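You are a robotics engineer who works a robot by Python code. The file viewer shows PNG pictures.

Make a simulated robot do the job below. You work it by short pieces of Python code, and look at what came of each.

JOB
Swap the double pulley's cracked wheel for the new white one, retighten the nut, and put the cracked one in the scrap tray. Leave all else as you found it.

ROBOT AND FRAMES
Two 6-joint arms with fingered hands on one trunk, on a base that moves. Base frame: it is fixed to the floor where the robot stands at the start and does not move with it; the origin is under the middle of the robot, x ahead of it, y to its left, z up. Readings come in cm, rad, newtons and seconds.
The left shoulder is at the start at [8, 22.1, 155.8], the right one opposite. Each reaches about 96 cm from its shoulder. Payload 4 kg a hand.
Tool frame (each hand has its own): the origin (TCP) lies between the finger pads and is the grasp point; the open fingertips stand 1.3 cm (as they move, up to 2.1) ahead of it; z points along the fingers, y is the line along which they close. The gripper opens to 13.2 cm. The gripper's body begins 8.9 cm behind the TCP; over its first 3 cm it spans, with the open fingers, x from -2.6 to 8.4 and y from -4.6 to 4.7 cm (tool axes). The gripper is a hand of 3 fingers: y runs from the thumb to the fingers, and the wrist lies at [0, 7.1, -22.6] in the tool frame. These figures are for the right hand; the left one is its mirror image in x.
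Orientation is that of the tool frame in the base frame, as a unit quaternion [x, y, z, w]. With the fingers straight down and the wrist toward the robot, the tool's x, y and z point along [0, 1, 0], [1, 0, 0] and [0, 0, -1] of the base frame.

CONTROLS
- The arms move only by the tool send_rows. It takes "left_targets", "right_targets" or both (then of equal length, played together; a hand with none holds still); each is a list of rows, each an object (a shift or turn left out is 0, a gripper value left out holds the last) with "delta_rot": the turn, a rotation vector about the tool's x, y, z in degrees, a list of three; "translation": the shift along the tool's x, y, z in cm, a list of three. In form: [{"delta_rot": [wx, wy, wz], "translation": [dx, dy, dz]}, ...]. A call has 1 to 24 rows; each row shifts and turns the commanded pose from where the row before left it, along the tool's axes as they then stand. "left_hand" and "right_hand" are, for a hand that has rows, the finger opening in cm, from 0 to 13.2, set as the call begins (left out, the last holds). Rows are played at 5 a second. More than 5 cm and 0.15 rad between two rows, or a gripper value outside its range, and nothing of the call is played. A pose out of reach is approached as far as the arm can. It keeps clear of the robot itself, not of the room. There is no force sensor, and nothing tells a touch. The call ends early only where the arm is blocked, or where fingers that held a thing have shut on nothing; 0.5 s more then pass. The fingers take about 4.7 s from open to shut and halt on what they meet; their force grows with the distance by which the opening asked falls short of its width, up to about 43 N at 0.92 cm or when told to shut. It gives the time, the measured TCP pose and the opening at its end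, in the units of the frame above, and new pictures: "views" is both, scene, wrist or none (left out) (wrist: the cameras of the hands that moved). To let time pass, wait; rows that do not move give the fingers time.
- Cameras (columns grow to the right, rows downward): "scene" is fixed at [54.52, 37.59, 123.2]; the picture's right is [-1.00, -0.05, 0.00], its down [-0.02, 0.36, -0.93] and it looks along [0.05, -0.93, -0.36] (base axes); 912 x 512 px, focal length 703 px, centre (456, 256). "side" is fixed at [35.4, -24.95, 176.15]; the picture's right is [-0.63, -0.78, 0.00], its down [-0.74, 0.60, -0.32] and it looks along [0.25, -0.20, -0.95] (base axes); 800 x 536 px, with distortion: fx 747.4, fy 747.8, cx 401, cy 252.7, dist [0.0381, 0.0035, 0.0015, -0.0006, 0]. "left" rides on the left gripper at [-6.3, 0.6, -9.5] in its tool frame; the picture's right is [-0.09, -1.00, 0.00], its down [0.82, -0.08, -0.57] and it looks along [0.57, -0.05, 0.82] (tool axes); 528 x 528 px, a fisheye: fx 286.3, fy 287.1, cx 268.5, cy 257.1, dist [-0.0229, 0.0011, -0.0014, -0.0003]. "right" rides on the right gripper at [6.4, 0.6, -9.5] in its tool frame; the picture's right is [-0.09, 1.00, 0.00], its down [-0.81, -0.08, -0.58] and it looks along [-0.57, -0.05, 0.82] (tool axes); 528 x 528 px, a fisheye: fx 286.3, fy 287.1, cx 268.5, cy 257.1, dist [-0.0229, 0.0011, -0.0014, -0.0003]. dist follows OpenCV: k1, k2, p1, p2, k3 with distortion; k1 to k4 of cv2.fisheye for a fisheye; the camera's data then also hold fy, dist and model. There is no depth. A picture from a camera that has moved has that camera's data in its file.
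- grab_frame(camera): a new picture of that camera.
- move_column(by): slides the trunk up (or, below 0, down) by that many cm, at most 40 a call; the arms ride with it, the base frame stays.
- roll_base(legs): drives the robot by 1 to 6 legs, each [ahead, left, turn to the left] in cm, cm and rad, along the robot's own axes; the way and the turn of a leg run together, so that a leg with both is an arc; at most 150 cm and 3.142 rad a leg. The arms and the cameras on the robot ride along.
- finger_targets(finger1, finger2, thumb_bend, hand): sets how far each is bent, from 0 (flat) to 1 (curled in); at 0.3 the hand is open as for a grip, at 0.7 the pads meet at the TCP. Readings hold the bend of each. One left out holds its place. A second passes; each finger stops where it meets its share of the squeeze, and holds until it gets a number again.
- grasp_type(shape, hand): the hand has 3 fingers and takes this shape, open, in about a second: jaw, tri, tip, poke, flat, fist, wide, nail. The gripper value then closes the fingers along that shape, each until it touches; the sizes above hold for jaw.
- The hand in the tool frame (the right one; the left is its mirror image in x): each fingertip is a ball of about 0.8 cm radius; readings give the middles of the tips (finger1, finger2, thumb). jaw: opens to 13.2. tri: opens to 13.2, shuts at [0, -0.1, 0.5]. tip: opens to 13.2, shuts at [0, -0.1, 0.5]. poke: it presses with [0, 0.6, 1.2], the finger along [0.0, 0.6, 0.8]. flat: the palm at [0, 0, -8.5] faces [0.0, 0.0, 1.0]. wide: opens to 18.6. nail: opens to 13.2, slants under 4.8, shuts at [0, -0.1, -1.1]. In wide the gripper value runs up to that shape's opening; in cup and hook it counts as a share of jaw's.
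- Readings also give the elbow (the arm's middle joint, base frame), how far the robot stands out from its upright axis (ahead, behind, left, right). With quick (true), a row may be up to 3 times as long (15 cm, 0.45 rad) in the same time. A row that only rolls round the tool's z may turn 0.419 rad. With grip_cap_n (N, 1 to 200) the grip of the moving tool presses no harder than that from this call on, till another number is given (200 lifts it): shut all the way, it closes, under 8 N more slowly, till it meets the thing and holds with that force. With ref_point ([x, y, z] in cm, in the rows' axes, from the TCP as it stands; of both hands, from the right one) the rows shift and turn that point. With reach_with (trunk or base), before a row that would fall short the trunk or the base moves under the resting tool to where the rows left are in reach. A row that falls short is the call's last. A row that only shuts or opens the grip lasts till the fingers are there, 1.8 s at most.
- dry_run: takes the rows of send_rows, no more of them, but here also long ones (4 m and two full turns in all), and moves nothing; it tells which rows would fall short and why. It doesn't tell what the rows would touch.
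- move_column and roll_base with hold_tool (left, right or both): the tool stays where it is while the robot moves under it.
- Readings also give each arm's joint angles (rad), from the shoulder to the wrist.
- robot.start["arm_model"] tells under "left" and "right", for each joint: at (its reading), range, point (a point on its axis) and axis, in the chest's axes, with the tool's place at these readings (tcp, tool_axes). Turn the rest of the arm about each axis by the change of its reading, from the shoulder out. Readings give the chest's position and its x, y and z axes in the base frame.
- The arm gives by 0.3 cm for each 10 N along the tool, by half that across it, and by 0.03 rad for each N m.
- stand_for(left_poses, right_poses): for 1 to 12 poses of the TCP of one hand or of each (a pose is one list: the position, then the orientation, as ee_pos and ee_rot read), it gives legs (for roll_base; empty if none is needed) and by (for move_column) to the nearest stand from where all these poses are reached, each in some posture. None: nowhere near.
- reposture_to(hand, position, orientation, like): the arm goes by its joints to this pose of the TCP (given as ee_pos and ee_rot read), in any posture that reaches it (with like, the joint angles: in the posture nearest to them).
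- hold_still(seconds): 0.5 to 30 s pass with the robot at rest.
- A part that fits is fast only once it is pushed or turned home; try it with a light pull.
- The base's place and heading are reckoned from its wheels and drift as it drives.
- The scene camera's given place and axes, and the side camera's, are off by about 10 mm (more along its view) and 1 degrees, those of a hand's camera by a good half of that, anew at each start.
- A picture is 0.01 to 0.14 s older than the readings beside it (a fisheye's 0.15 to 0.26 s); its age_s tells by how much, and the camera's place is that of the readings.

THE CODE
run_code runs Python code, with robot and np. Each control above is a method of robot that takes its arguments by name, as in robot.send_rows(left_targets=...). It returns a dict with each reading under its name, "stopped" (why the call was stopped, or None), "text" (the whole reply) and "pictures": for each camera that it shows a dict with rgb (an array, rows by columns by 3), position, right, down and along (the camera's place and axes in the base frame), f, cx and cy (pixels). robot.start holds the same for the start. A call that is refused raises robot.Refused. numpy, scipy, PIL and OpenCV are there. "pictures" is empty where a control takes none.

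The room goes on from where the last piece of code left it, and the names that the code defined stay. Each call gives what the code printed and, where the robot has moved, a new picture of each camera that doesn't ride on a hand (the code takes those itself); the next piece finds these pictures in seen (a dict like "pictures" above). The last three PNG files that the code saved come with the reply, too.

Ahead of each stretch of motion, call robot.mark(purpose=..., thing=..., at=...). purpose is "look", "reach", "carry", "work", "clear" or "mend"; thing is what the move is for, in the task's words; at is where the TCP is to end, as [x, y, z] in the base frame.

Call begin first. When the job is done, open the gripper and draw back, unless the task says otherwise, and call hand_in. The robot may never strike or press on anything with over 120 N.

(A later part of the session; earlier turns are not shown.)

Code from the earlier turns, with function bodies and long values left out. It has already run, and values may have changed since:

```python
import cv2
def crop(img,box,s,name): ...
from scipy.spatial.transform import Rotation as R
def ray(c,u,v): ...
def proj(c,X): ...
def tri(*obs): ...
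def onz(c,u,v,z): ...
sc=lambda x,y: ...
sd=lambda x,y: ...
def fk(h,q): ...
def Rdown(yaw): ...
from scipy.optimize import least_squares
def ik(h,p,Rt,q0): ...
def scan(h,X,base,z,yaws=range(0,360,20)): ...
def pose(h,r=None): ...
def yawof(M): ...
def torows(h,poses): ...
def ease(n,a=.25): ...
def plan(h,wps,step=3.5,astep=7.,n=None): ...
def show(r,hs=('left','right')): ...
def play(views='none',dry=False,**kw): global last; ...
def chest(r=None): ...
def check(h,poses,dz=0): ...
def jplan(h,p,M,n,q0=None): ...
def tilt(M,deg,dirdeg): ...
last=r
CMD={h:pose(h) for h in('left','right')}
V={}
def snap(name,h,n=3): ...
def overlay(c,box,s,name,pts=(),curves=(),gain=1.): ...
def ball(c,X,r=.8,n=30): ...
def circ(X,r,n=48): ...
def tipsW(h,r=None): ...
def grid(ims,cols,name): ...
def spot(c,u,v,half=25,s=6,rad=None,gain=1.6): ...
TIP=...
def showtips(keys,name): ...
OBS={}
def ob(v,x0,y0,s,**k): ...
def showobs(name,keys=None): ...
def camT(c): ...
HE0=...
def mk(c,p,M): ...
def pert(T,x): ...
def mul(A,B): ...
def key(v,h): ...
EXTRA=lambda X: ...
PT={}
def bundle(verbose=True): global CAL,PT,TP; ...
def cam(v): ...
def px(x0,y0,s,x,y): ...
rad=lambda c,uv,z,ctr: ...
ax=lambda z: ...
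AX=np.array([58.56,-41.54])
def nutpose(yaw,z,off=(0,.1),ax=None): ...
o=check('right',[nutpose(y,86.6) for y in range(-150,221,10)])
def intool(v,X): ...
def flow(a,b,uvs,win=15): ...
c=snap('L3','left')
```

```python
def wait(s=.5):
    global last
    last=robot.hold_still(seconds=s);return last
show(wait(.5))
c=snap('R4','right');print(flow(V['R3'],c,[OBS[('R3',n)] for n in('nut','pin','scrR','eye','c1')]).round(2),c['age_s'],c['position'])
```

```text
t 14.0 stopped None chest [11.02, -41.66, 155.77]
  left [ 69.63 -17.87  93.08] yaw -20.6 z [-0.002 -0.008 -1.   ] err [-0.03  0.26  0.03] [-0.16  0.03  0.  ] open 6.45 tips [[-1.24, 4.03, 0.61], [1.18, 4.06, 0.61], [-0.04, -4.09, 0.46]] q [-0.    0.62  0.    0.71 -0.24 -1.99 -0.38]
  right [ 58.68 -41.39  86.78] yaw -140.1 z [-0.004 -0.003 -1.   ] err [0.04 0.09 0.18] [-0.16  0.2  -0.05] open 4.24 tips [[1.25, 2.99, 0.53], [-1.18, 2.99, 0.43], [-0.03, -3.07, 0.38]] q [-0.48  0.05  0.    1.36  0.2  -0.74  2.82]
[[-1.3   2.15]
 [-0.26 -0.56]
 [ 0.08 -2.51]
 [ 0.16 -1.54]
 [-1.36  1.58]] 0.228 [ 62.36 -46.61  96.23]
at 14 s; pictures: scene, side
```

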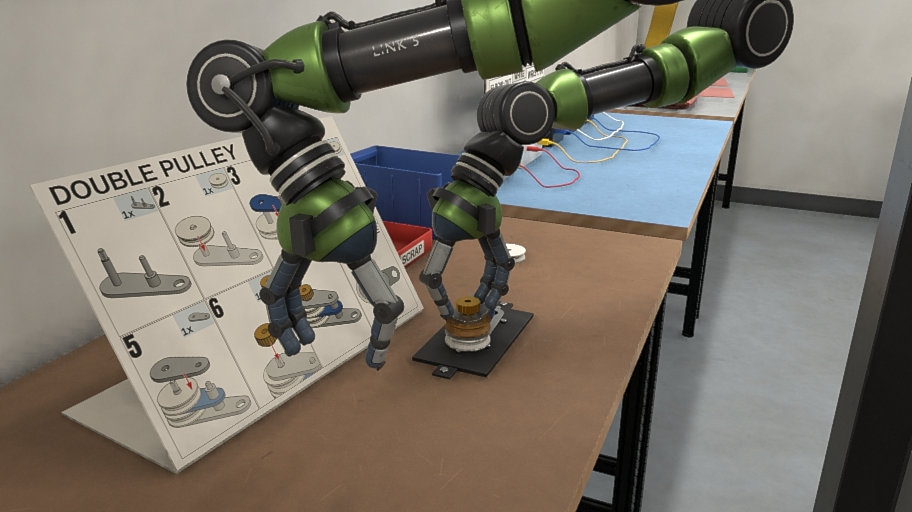

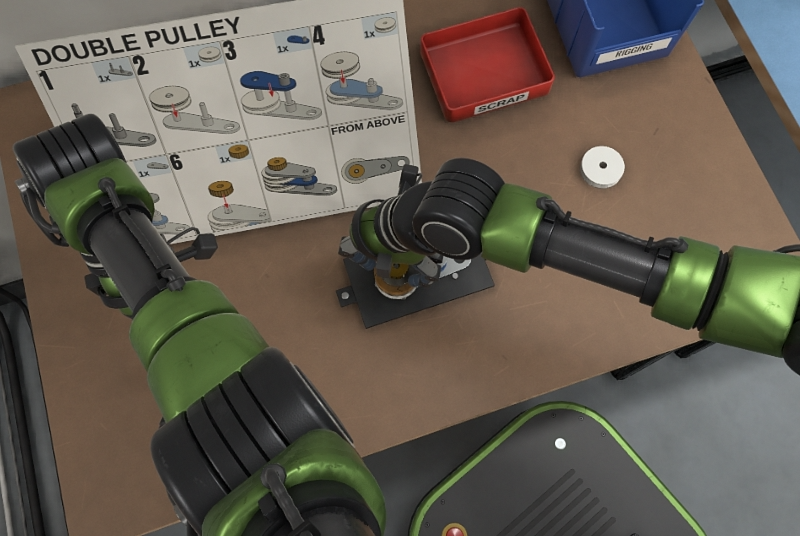

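```python
import inspect
def ortho(c,X,half,res=.025):
    n=int(round(half/res));g=np.arange(-n,n+1)*res;xx,yy=np.meshgrid(g,g)
    uv=proj(c,np.stack([X[0]+xx.ravel(),X[1]+yy.ravel(),np.full(xx.size,X[2])],1)).astype(np.float32)
    return cv2.remap(c['rgb'],uv[:,0].reshape(xx.shape),uv[:,1].reshape(xx.shape),cv2.INTER_CUBIC)
def auto(v,names,ref='R2',thr=.7):
    c=cam(v);out=[]
    for n in names:
        rv=ref if (ref,n) in OBS else 'S1'
        cr=cam(rv);X=PT[n];Xr=onz(cr,*OBS[(rv,n)],X[2])
        uv=proj(c,X)[0]
        if min(uv)<8 or max(uv)>520 or np.hypot(*(uv-264))>300: continue
        T=ortho(cr,Xr,1.1 if n=='eye' else .65).astype(np.float32);I=ortho(c,X,1.6 if n=='eye' else 1.15).astype(np.float32)
        m=cv2.matchTemplate(I,T,cv2.TM_CCOEFF_NORMED);_,s,_,l=cv2.minMaxLoc(m)
        d=(np.array(l)-(m.shape[0]-1)/2)*.025
        if s>thr and abs(d).max()<.48: OBS[(v,n)]=proj(c,X+[d[0],d[1],0])[0];out.append((v,n))
    return out
def roundfit(c,X,r,sign=0,w=.3,angs=None,chan=None):
    """edge points of a level circle near X; returns centre, radius"""
    X=np.array(X,float);g=cv2.GaussianBlur((c['rgb'].astype(np.float32)@np.array(chan or [.33,.33,.33],np.float32)),(0,0),.6)
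    t=np.radians(np.arange(0,360,6) if angs is None else angs);D=np.stack([np.cos(t),np.sin(t),0*t],1)
    for it in range(3):
        rr=r+np.linspace(-w,w,61);Q=X+D[:,None]*rr[None,:,None];uv=proj(c,Q.reshape(-1,3)).astype(np.float32)
        pr=cv2.remap(g,uv[:,0].reshape(len(t),-1),uv[:,1].reshape(len(t),-1),cv2.INTER_CUBIC);gr=np.gradient(cv2.GaussianBlur(pr,(9,1),2),axis=1)
        k=(abs(gr) if sign==0 else gr*sign).argmax(1);E=Q[np.arange(len(t)),k][:,:2]
        s=least_squares(lambda x:np.linalg.norm(E-x[:2],axis=1)-x[2],[X[0],X[1],r],loss='cauchy',f_scale=.03)
        X[:2]=s.x[:2];r=s.x[2];w=max(.12,w*.6)
    return X,r,np.median(abs(s.fun))
LOOSE={9.5,11.9,13.5}
def bundle(verbose=True):
    global PT,CAL,TP
    names=sorted({n for v,n in OBS if sum(m==n for w,m in OBS)>1})
    T0={}
    for v,h in list(TIP)+[(v,V[v]['hand']) for v,n in OBS if 'hand' in V[v]]: T0[key(v,h)]=pose(h,V[v]['r'])
    for v,c in V.items():
        if 'hand' in c and key(v,c['hand']) in T0:
            h=c['hand'];p,M=camT(c);M2=M@HE0[h][1].T;p1,M1=pose(h,c['r']);Mm=R.from_matrix([M1,M2]).mean().as_matrix()
            T0[key(v,h)]=((p1+p-Mm@HE0[h][0])/2,Mm)
    ks=list(T0);C0={'C':camT(V['C1']),'S':camT(V['S1']),'right':HE0['right'],'left':HE0['left']}
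    sg=np.concatenate([np.array([.07,.07,.07,.003,.003,.003])*(5 if k[0] in LOOSE else 1) for k in ks])
    X0=np.array([PT[n] if n in PT else tri(*[(cam(v),*OBS[(v,m)]) for v,m in OBS if m==n])[0] for n in names])
    def unpack(x):
        cal={k:pert(C0[k],x[6*i:6*i+6]) for i,k in enumerate(C0)}
        tp={k:pert(T0[k],x[24+6*i:30+6*i]) for i,k in enumerate(ks)}
        return cal,tp,dict(zip(names,x[24+6*len(ks):].reshape(-1,3)))
    vs=sorted({v for v,n in OBS}|{v for v,h in TIP});VN={v:[n for w,n in OBS if w==v and n in names] for v in vs}
    def f(x,rep=False):
        cal,tp,X=unpack(x);res=[x[:12]/np.tile([1,1,1,.017,.017,.017],2),x[12:24]/np.tile([.4,.4,.4,.008,.008,.008],2),x[24:24+6*len(ks)]/sg,EXTRA(X)]
        for v in vs:
            c=V[v];cc=mk(c,*(mul(tp[key(v,c['hand'])],cal[c['hand']]) if 'hand' in c else cal[v[0]]))
            if VN[v]:
                e=proj(cc,[X[n] for n in VN[v]])-[OBS[(v,n)] for n in VN[v]];res.append(e.ravel()/.4)
                if rep and (rep is True or v in rep): print(v,{n:float(np.linalg.norm(k).round(1)) for n,k in zip(VN[v],e)})
            for h in('left','right'):
                if (v,h) in TIP:
                    p,M=tp[key(v,h)];t=np.array(c['r'][h+'_fingertips']);t[:,0]=np.sign(t[:,0])*[1.18,1.18,0]
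                    e=proj(cc,t@M.T+p)-TIP[(v,h)];res.append(e.ravel()/(1.5 if 'hand' in c else 1.2))
        return np.concatenate(res)
    s=least_squares(f,np.r_[np.zeros(24+6*len(ks)),X0.ravel()],loss='soft_l1',f_scale=2,x_scale='jac',max_nfev=20)
    CAL,TP,PT=unpack(s.x);f(s.x,verbose)
    sd_=np.sqrt(np.diag(np.linalg.inv(s.jac.T@s.jac)))
    print(s.x[12:24].reshape(2,6).round(3))
    for i,n in enumerate(names):
        if n in('nut','pin','new','c1','stud'): print(n,PT[n].round(2),sd_[24+6*len(ks)+3*i:][:3].round(2))
    for k in sorted(ks)[-6:]: print(k,TP[k][0].round(2),(TP[k][0]-T0[k][0]).round(2),TP[k][1][:,2].round(3))
JIG=['c1','c2','c3','c4','scrL','scrR','pegA','pegB','pegE']
ks=auto('R4',['pin','scrR','c1','c2','c3','pegE','pegB','eye','nut'],ref='R3');showobs('a.png',ks)
bundle(['R4']);print(intool('R4',PT['nut']),roundfit(cam('R4'),PT['nut'],.43,1,.2))
```

```text
R4 {'pin': 0.1, 'scrR': 0.1, 'c1': 0.2, 'c2': 0.2, 'c3': 0.2, 'pegE': 0.2, 'pegB': 0.1, 'eye': 0.1, 'nut': 0.0}
[[ 0.15  -0.429 -0.302  0.005  0.004  0.   ]
 [ 0.219  0.142  0.167 -0.002 -0.001 -0.002]]
c1 [ 65.28 -38.01  80.62] [0.08 0.09 0.1 ]
new [ 53.33 -74.11  81.54] [0.16 0.17 0.14]
nut [ 58.63 -41.87  86.74] [0.08 0.08 0.09]
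pin [ 56.78 -46.73  85.36] [0.08 0.07 0.1 ]
(0.0, 'right') [ 21.44 -62.48  94.12] [0. 0. 0.] [-0.001  0.001 -1.   ]
(9.5, 'left') [ 69.58 -18.11  93.12] [-0.12 -0.01  0.09] [ 0.005 -0.008 -1.   ]
(9.5, 'right') [ 56.6  -69.86  93.26] [0.12 0.1  0.1 ] [-0.004  0.002 -1.   ]
(11.9, 'right') [ 58.86 -42.33  91.65] [-0.   -0.44  0.04] [-0.002 -0.011 -1.   ]
(13.5, 'right') [ 58.73 -41.36  86.87] [0.03 0.02 0.14] [-0.002 -0.007 -1.   ]
(14.0, 'right') [ 58.68 -41.39  86.71] [-0.    0.01 -0.02] [-0.003 -0.004 -1.   ]
[ 0.3331031   0.34880221 -0.02110438] (array([ 58.63206043, -41.87162103,  86.7351921 ]), np.float64(0.4211320441588394), np.float64(0.009089916287856548))
at 14 s; pictures: a.png
```

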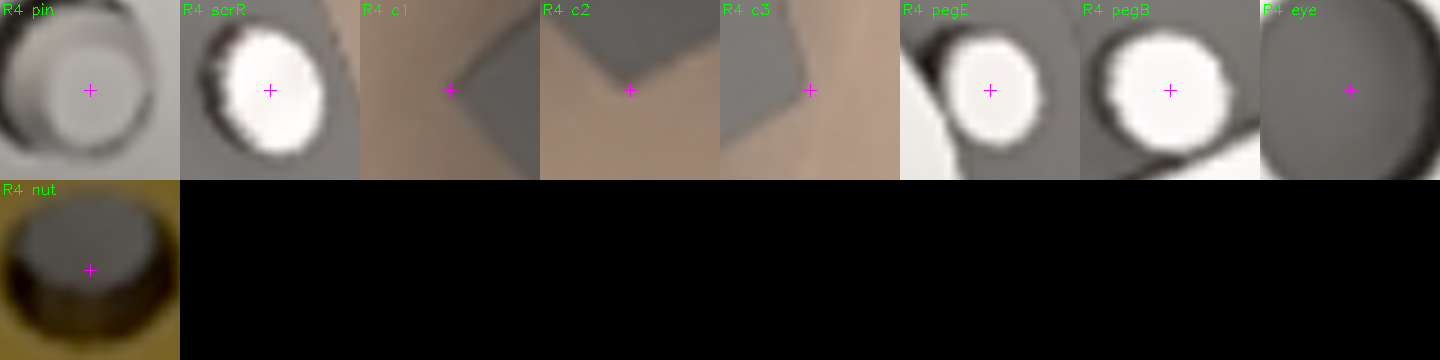

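```python
AX=np.array([58.59,-41.96])
robot.mark(purpose='reach',thing='nut',at=[58.6,-41.9,86.7])
play(right=plan('right',[nutpose(-140,86.55)],n=2))
r=play(right=[CMD['right']],right_hand=0)
show(wait(.5),['right'])
c=snap('R5','right');snap('C5','scene')
ks=auto('R5',['pin','scrR','c1','c2','c3','pegE','pegB','eye'],ref='R4')
def locate(v,names=None):
    """hand pose of view v from the fixed marks"""
    c=V[v];h=c['hand'];TP.pop(key(v,h),None);T0=cam(v)['T'];ns=[n for w,n in OBS if w==v and n in (names or JIG)]
    def f(x): return np.r_[((proj(mk(c,*mul(pert(T0,x),CAL[h])),[PT[n] for n in ns])-[OBS[(v,n)] for n in ns])/.4).ravel(),x/[.1,.1,.1,.004,.004,.004]]
    s=least_squares(f,np.zeros(6),loss='soft_l1',f_scale=2,x_scale='jac');T=TP[key(v,h)]=pert(T0,s.x)
    print(v,'tcp',T[0].round(2),'vs reading',s.x[:3].round(2),'vs cmd',(T[0]-CMD[h][0]).round(2),'z',T[1][:,2].round(3),'yaw %.1f'%yawof(T[1]),'n',len(ns),'maxres %.1f'%(abs(s.fun[:-6]).max()*.4))
locate('R5');c=cam('R5')
X,rr,e=roundfit(c,PT['nut'],.43,1,.2);print(X,rr,e,intool('R5',X),[(n,(onz(c,*OBS[('R5',n)],PT[n][2])-PT[n]).round(2)) for n in('pin','eye')])
crop(c['rgb'],(130,60,480,340),4,'a.png');crop(V['C5']['rgb'],(410,260,540,370),8,'b.png')
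```

```text
t 14.6 stopped None chest [11.02, -41.67, 155.77]
  right [ 58.73 -41.67  86.65] yaw -140.1 z [-0.004 -0.003 -1.   ] err [0.06 0.23 0.1 ] [-0.16  0.2  -0.05] open 4.24 tips [[1.25, 2.99, 0.53], [-1.18, 2.99, 0.43], [-0.03, -3.07, 0.38]] q [-0.48  0.05  0.    1.36  0.21 -0.74  2.81]
t 16.3 stopped None chest [11.07, -41.61, 155.77]
  right [ 58.64 -41.75  86.59] yaw -139.8 z [-0.006 -0.008 -1.   ] err [-0.03  0.15  0.04] [-0.47  0.35  0.2 ] open 2.18 tips [[1.24, 1.81, 0.37], [-1.21, 1.78, 0.41], [0.01, -1.61, 0.21]] q [-0.47  0.05  0.    1.36  0.22 -0.74  2.8 ]
t 16.8 stopped None chest [11.06, -41.61, 155.77]
  right [ 58.64 -41.75  86.6 ] yaw -139.8 z [-0.006 -0.008 -1.   ] err [-0.03  0.15  0.05] [-0.47  0.35  0.2 ] open 2.18 tips [[1.24, 1.81, 0.37], [-1.21, 1.78, 0.41], [0.01, -1.61, 0.21]] q [-0.47  0.05  0.    1.36  0.22 -0.74  2.8 ]
R5 tcp [ 58.75 -41.76  86.55] vs reading [ 0.03 -0.06  0.01] vs cmd [ 0.08  0.14 -0.  ] z [-0.005 -0.007 -1.   ] yaw -139.7 n 6 maxres 0.8
[ 58.54034951 -41.91014343  86.7351921 ] 0.42073972644604474 0.008528090228061891 [-0.01755412  0.25820214 -0.18438846] [('pin', array([-0.15, -0.06,  0.  ])), ('eye', array([-0.1 , -0.04,  0.  ]))]
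at 17 s; pictures: scene, side, a.png, b.png
```

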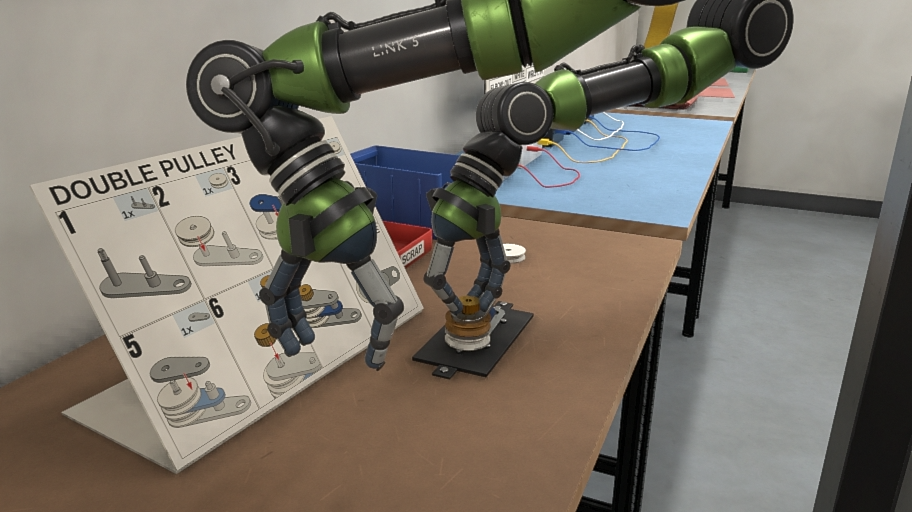

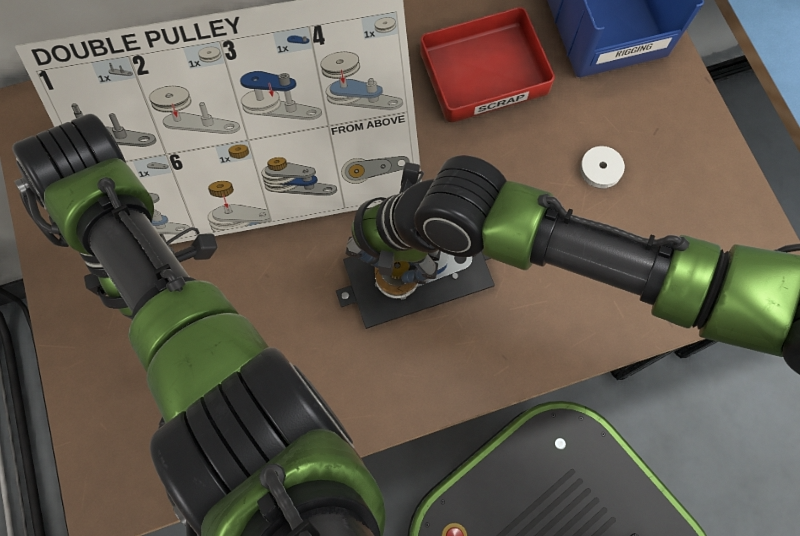

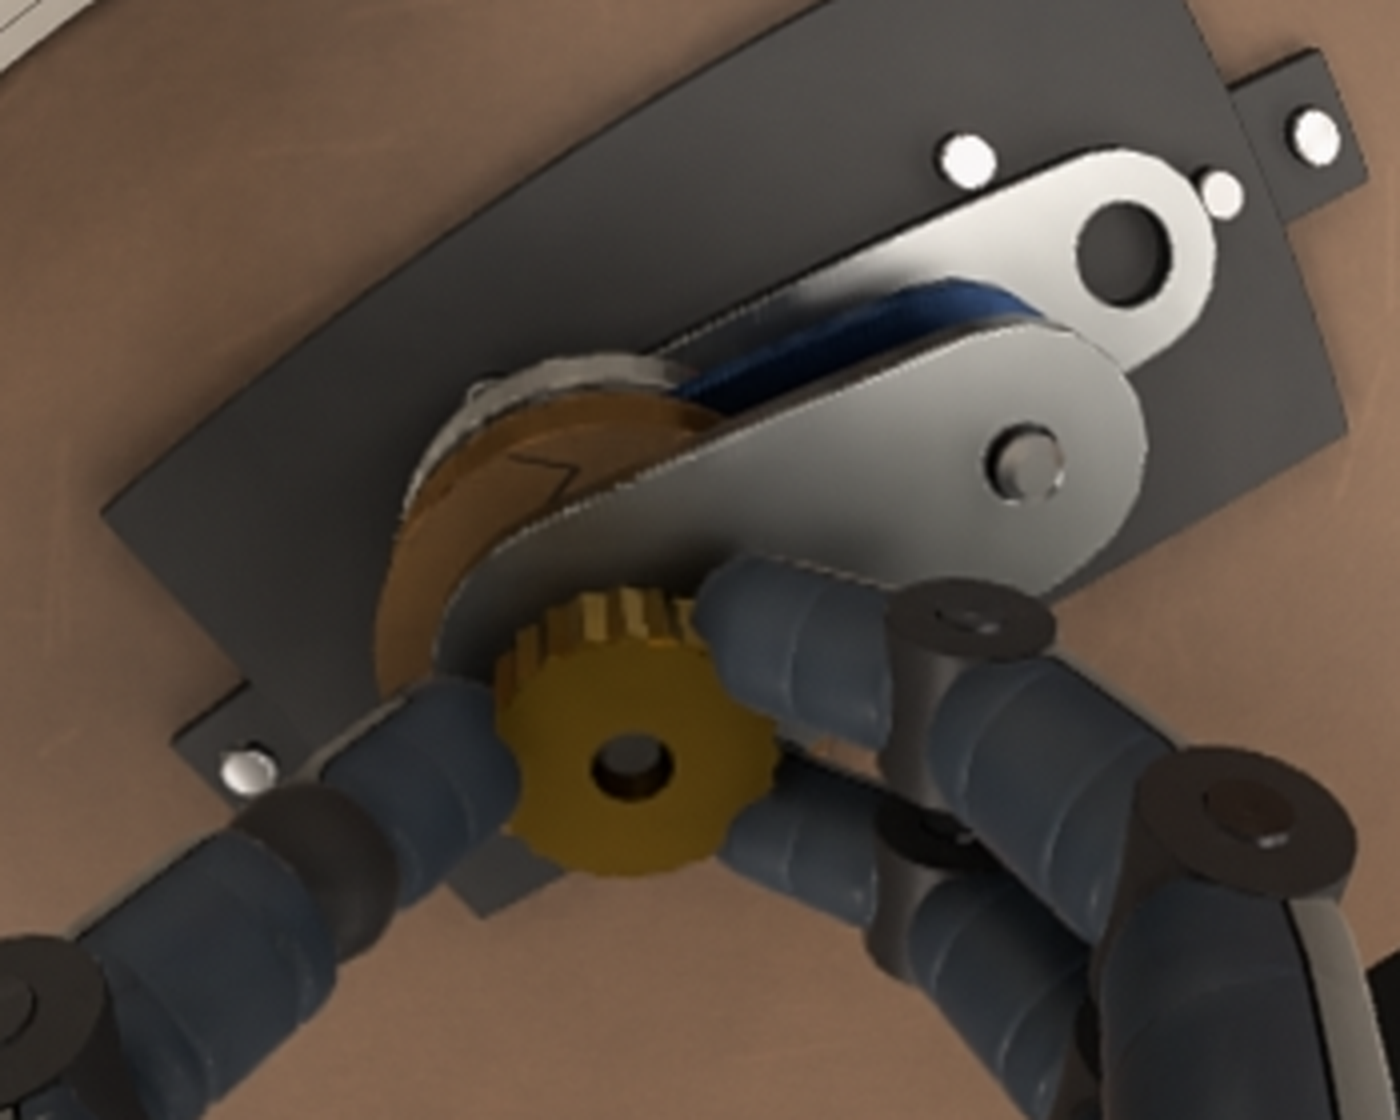

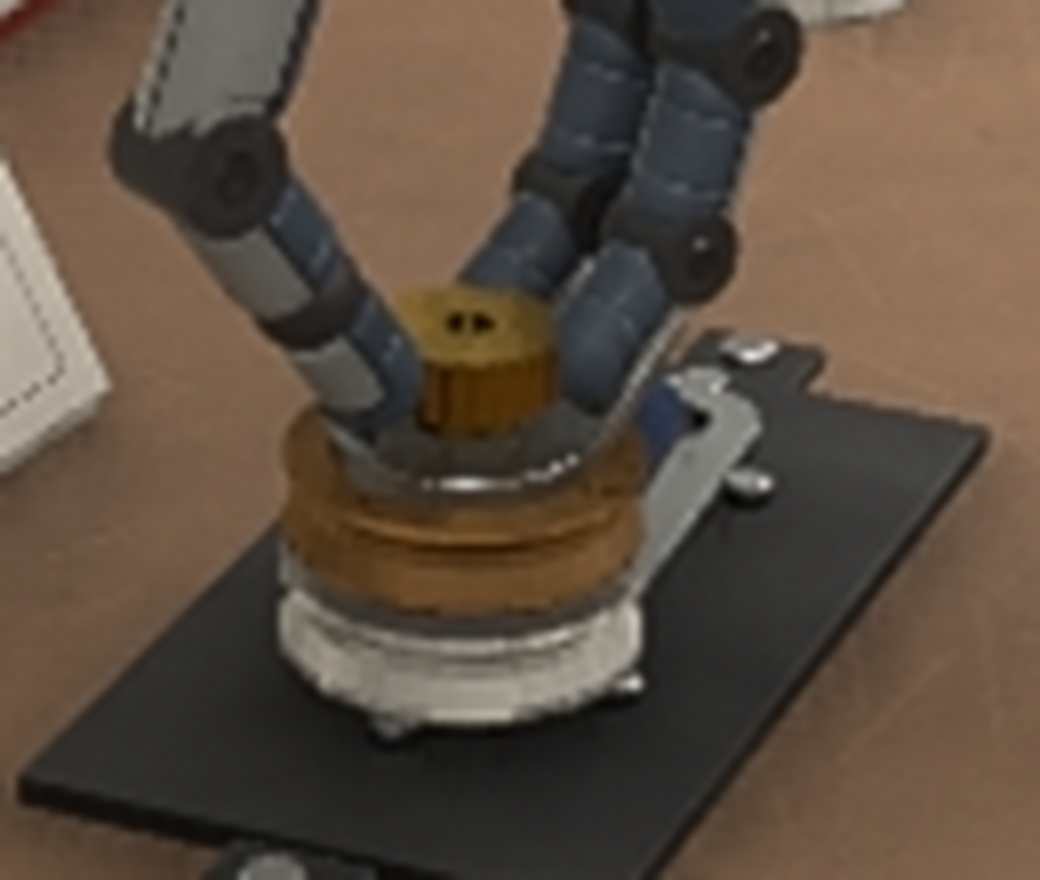

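```python
def turn(y0,y1,z0,z1,off=(0,.2),dmax=8.2):
    n=int(np.ceil(abs(y1-y0)/dmax*1.1));s=ease(n,.1)
    return [nutpose(y0+(y1-y0)*k,z0+(z1-z0)*k,off) for k in s]
cnt=[5]
def look(h='right',w=.5,ref='R2',pic=True,names=None):
    if w: wait(w)
    cnt[0]+=1;i=cnt[0];v=h[0].upper()+str(i)
    c=snap(v,h);snap('C%d'%i,'scene');snap('S%d'%i,'side')
    ks=auto(v,names or JIG,ref=ref)
    if len(ks)>=3: locate(v)
    if pic:
        crop(c['rgb'],(90,40,440,340),3.5,'a.png');crop(V['C%d'%i]['rgb'],(410,260,540,370),8,'b.png')
        if ks: showobs('c.png',ks)
    return v
robot.mark(purpose='work',thing='nut (unscrew)',at=[58.6,-41.9,86.7])
pr=turn(-140,-30,86.55,86.55);play(right=pr,dry=True)
r=play(right=pr)
v=look();c=cam(v)
X,rr,e=roundfit(c,PT['nut'],.43,1,.2);print(X,rr,e,intool(v,X))
```

```text
[15] every row is in reach
right fingertips at the last pose, as now bent (base frame): [[60.6, -41.6, 86.2], [59.4, -43.7, 86.1], [57.1, -40.9, 86.4]]
t 20.3 stopped None chest [11.04, -41.65, 155.81]
  right [ 58.54 -41.7   86.59] yaw -30.1 z [ 0.    -0.004 -1.   ] err [0.12 0.16 0.04] [-0.26 -0.02 -0.1 ] open 2.18 tips [[1.16, 1.68, 0.38], [-1.24, 1.73, 0.46], [0.01, -1.61, 0.21]] q [-0.39  0.38  0.    0.91  0.54 -1.73  0.88]
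R6 tcp [ 58.52 -41.87  86.61] vs reading [ 0.04 -0.21  0.02] vs cmd [ 0.1  -0.01  0.06] z [ 0.002 -0.01  -1.   ] yaw -30.3 n 5 maxres 1.2
[ 58.77213632 -41.95312301  86.7351921 ] 0.46920628634551154 0.029147161767883817 [ 0.05385869  0.26020046 -0.12821137]
at 21 s; pictures: scene, side, a.png, b.png, c.png
```

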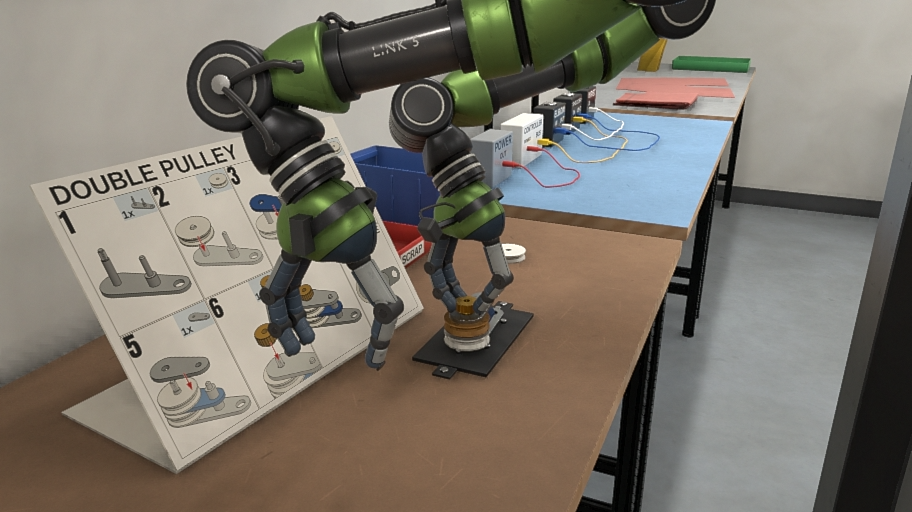

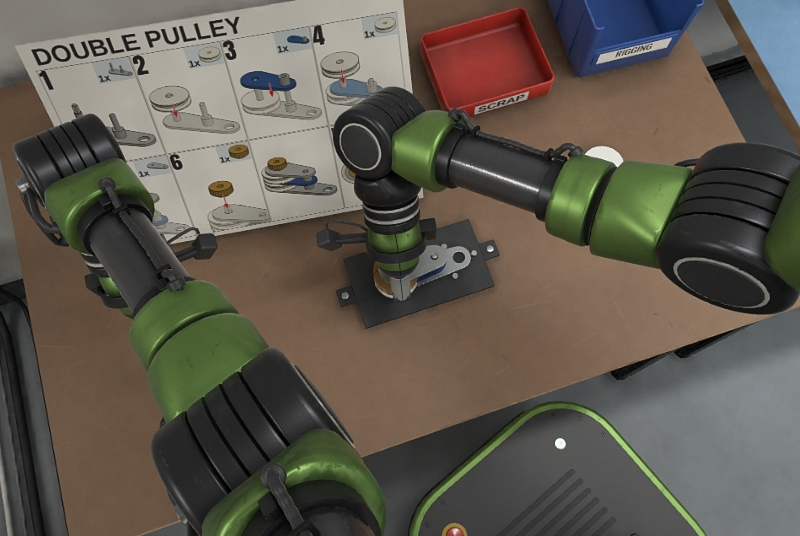

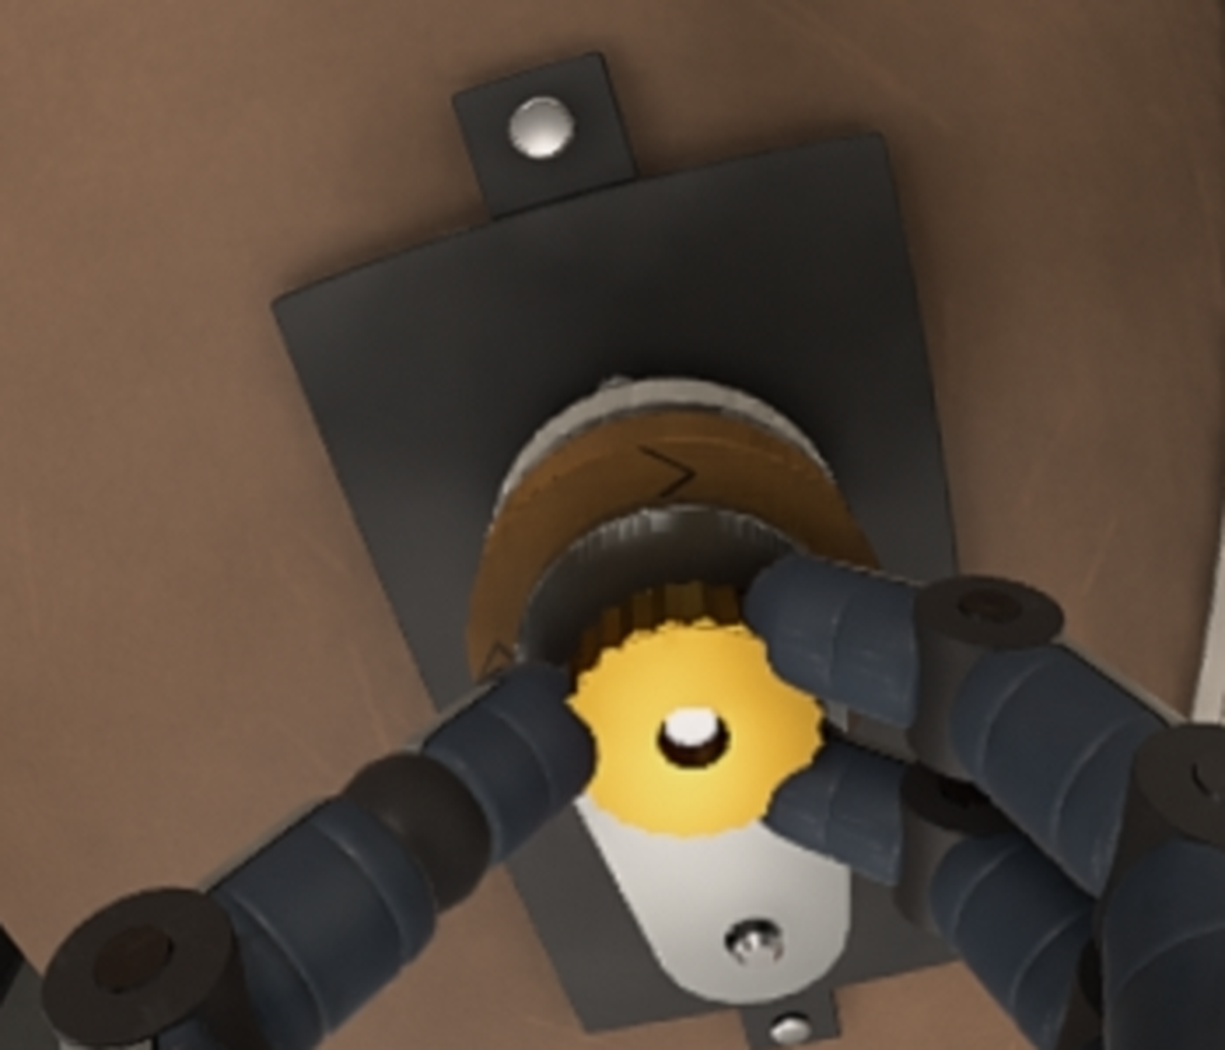

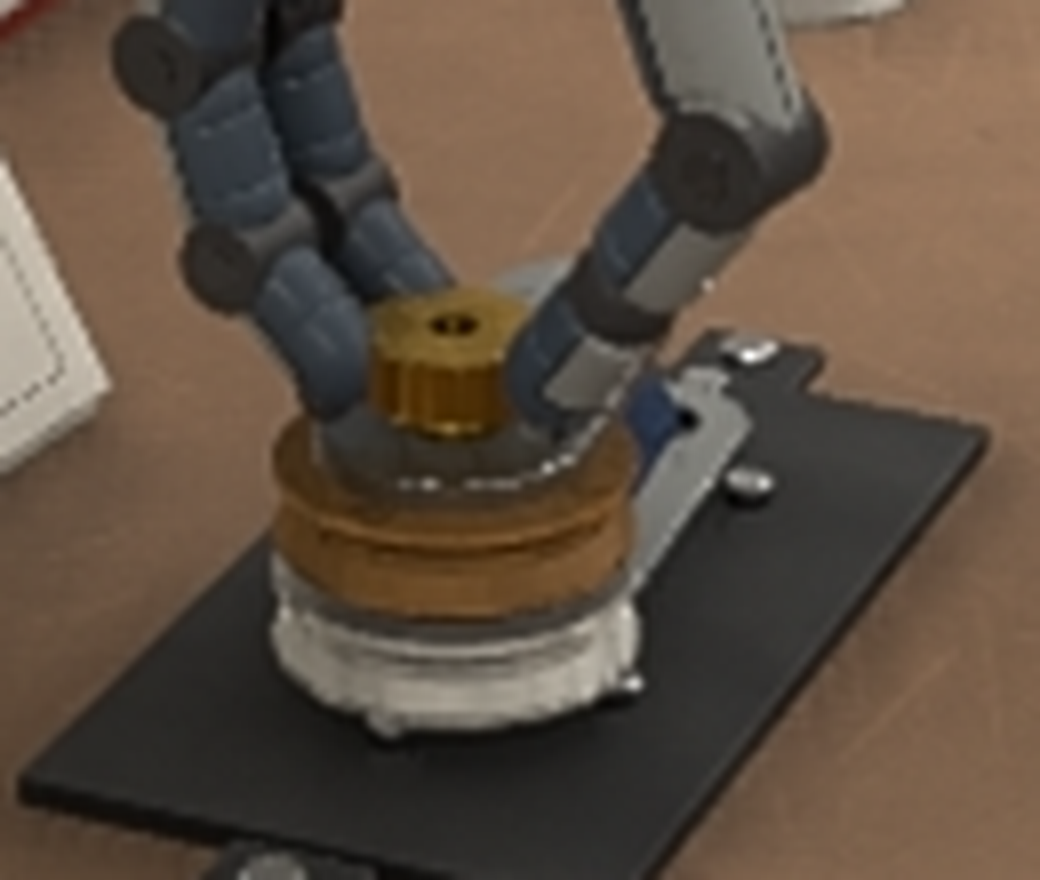

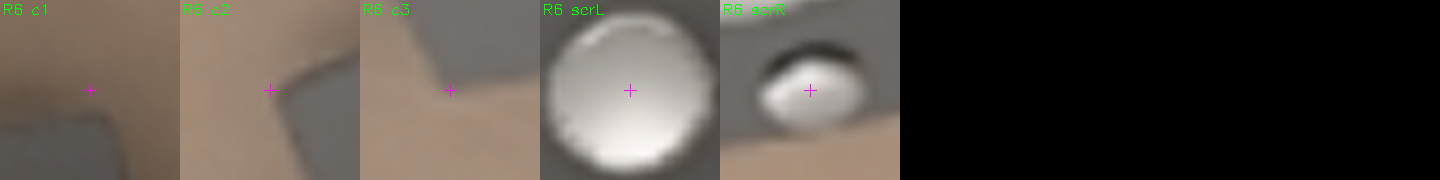

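```python
ob('R6',90,40,3.5,c1=(883,132),c2=(272,304),c3=(585,1031))
pr=turn(-30,85,86.55,86.6);d=robot.dry_run(right_targets=torows('right',pr));print(d['text'])
assert 'fall short' not in d['text']
r=play(right=pr);v=look(pic=False)
pr=turn(85,195,86.6,86.65);d=robot.dry_run(right_targets=torows('right',pr));print(d['text'])
assert 'fall short' not in d['text'] and not r['stopped']
r=play(right=pr);v=look()
crop(V['R7']['rgb'],(90,40,440,340),3.5,'c.png')
```

```text
every row is in reach
right fingertips at the last pose, as now bent (base frame): [[57.5, -40.3, 86.2], [59.9, -40.5, 86.1], [58.4, -43.7, 86.4]]
t 24.5 stopped None chest [11.02, -41.61, 155.81]
  right [ 58.56 -42.09  86.56] yaw 84.7 z [-0.006 -0.002 -1.   ] err [-0.01  0.07 -0.04] [-0.1   0.35 -0.27] open 2.18 tips [[1.16, 1.68, 0.38], [-1.24, 1.8, 0.41], [0.01, -1.61, 0.21]] q [-0.62  0.4   0.    0.88 -0.52 -1.76 -0.83]
R7 tcp [ 58.73 -42.09  86.56] vs reading [ 0.17 -0.07  0.06] vs cmd [ 0.15  0.07 -0.04] z [ 0.001 -0.009 -1.   ] yaw 84.4 n 6 maxres 0.9
every row is in reach
right fingertips at the last pose, as now bent (base frame): [[57.5, -43.4, 86.2], [56.9, -41.1, 86.2], [60.4, -41.4, 86.4]]
t 29.0 stopped None chest [11.05, -41.73, 155.94]
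  right [ 58.84 -41.8   86.65] yaw -165.5 z [ 0. -0. -1.] err [0.06 0.11 0.  ] [ 0.    0.   -0.46] open 2.21 tips [[1.16, 1.68, 0.38], [-1.24, 1.8, 0.41], [0.02, -1.72, 0.33]] q [-0.55  0.05  0.    1.36 -0.28 -0.75 -2.71]
R8 tcp [ 58.82 -41.84  86.62] vs reading [-0.03 -0.03  0.04] vs cmd [ 0.03  0.07 -0.03] z [ 0.002 -0.001 -1.   ] yaw -165.5 n 6 maxres 0.4
at 30 s; pictures: scene, side, a.png, b.png, c.png
```

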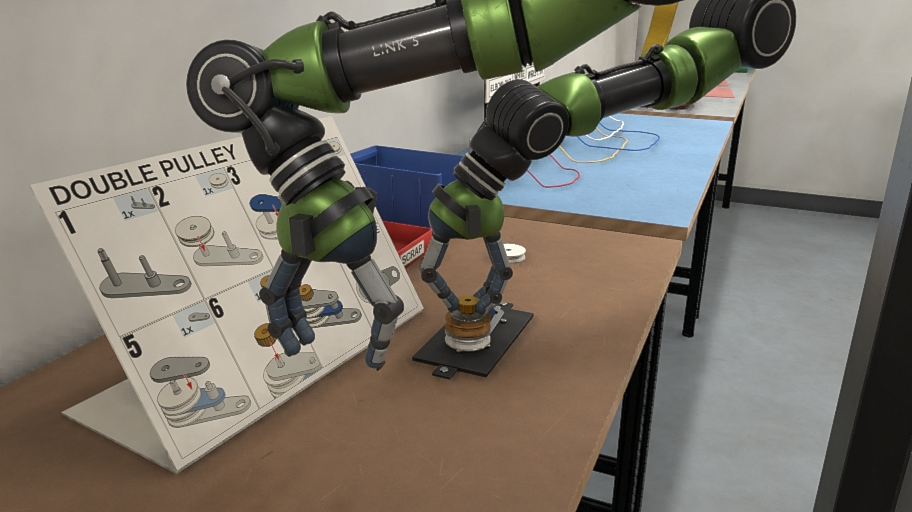

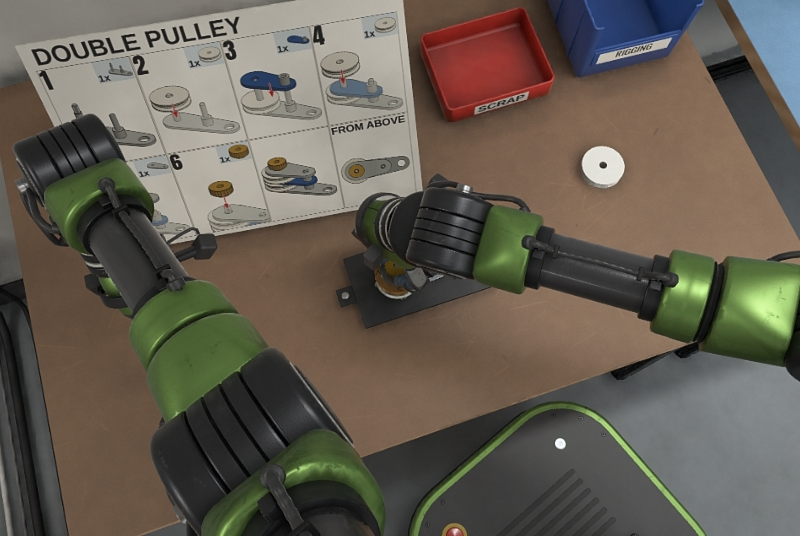

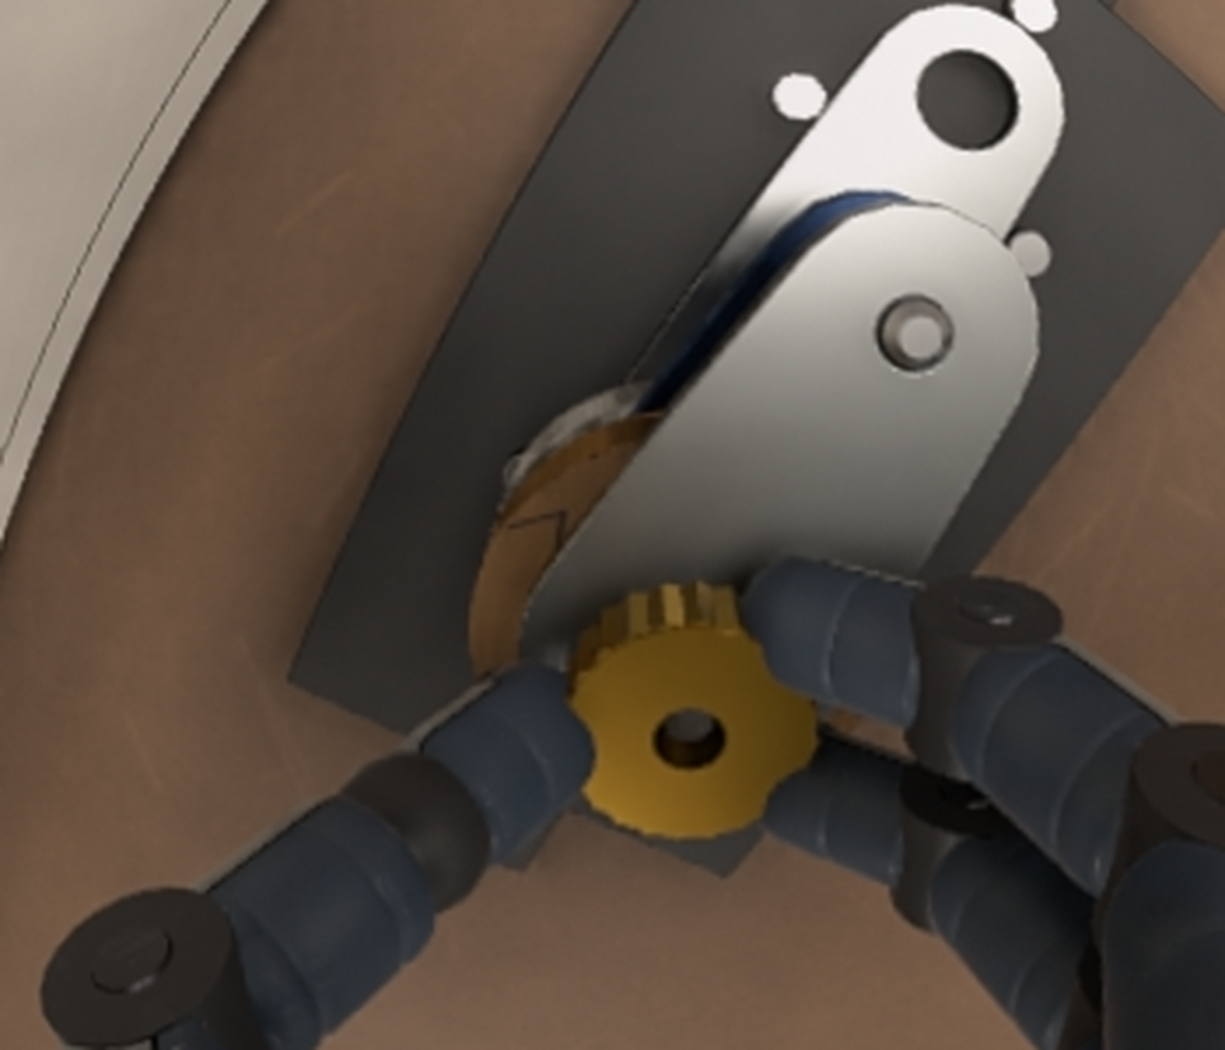

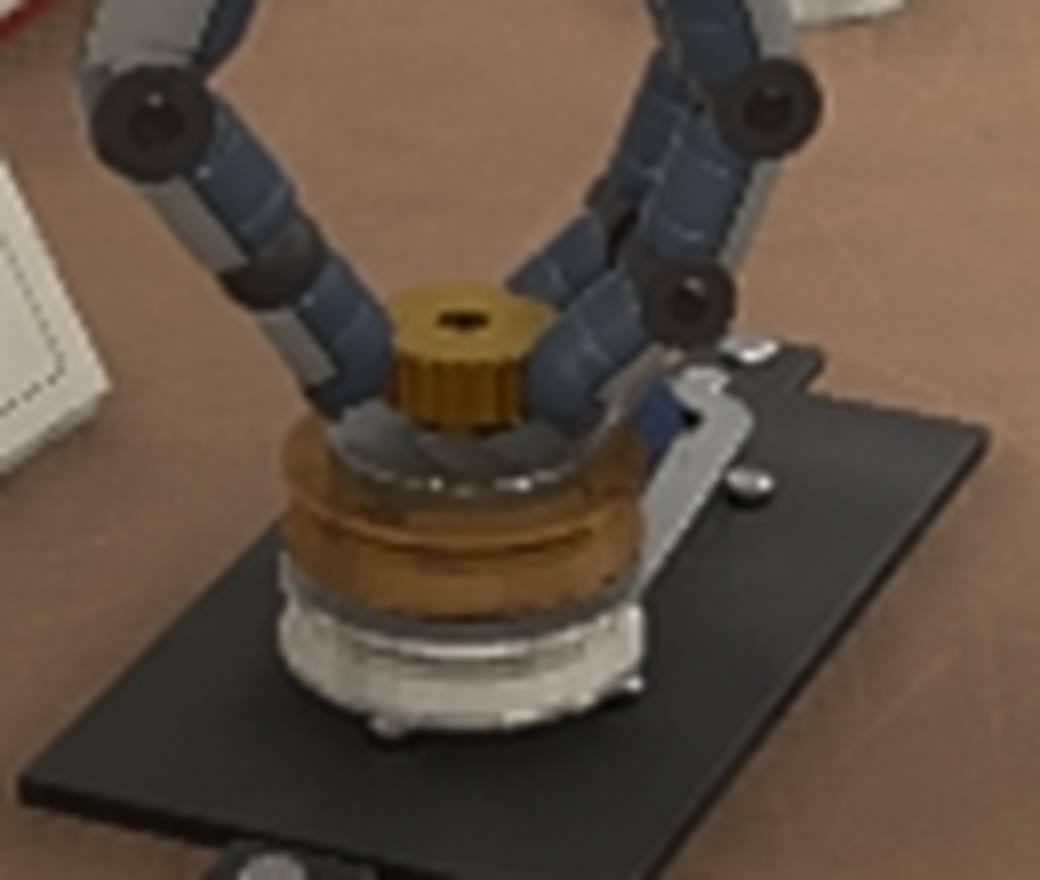

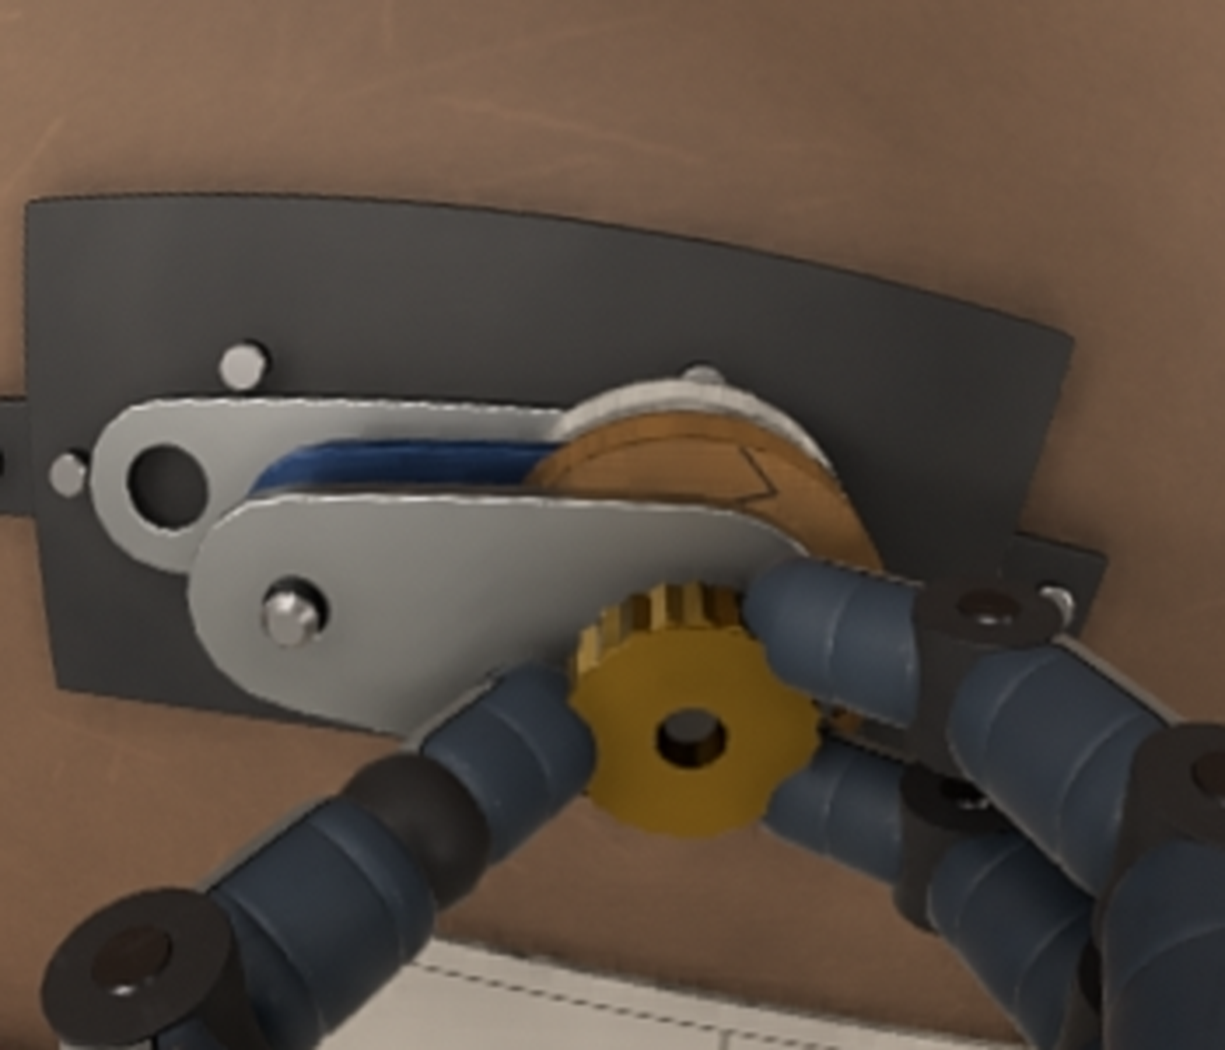

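```python
r=play(right=plan('right',[nutpose(195,86.92,(0,.2))],n=2));v=look(pic=False)
def cmpC(a,b,name,box=(432,280,520,365),s=9):
    grid([overlay(V[k],box,s,None,gain=1.3) for k in(a,b)],2,name)
def rise(a,b):
    f=flow(V[a],V[b],[(467.5,300),(467,336),(467,350),(467,322)],win=9);print('rise nut, wheel, low wheel, plate',(-f[:,1]*.14).round(2),'dx',(-f[:,0]*.127).round(2))
cmpC('C8','C9','a.png');rise('C1','C8');rise('C8','C9')
cmpC('R8','R9','b.png',(170,30,420,300),3)
```

```text
t 30.2 stopped None chest [11.08, -41.76, 155.94]
  right [ 58.82 -41.91  86.71] yaw -165.5 z [ 0.001  0.002 -1.   ] err [ 0.04 -0.   -0.21] [ 0.09 -0.07 -0.46] open 2.16 tips [[1.16, 1.68, 0.38], [-1.24, 1.8, 0.41], [0.02, -1.72, 0.33]] q [-0.55  0.05  0.    1.37 -0.28 -0.75 -2.71]
R9 tcp [ 58.85 -41.88  86.8 ] vs reading [ 0.03 -0.12  0.08] vs cmd [ 0.07  0.03 -0.12] z [ 0.004 -0.002 -1.   ] yaw -165.5 n 6 maxres 0.4
rise nut, wheel, low wheel, plate [15.21  0.07  0.15 -0.74] dx [-1.37  0.08 -1.46 -1.67]
rise nut, wheel, low wheel, plate [0.2  0.18 0.25 0.18] dx [ 0.06  0.07  0.92 -0.28]
at 31 s; pictures: scene, side, a.png, b.png
```

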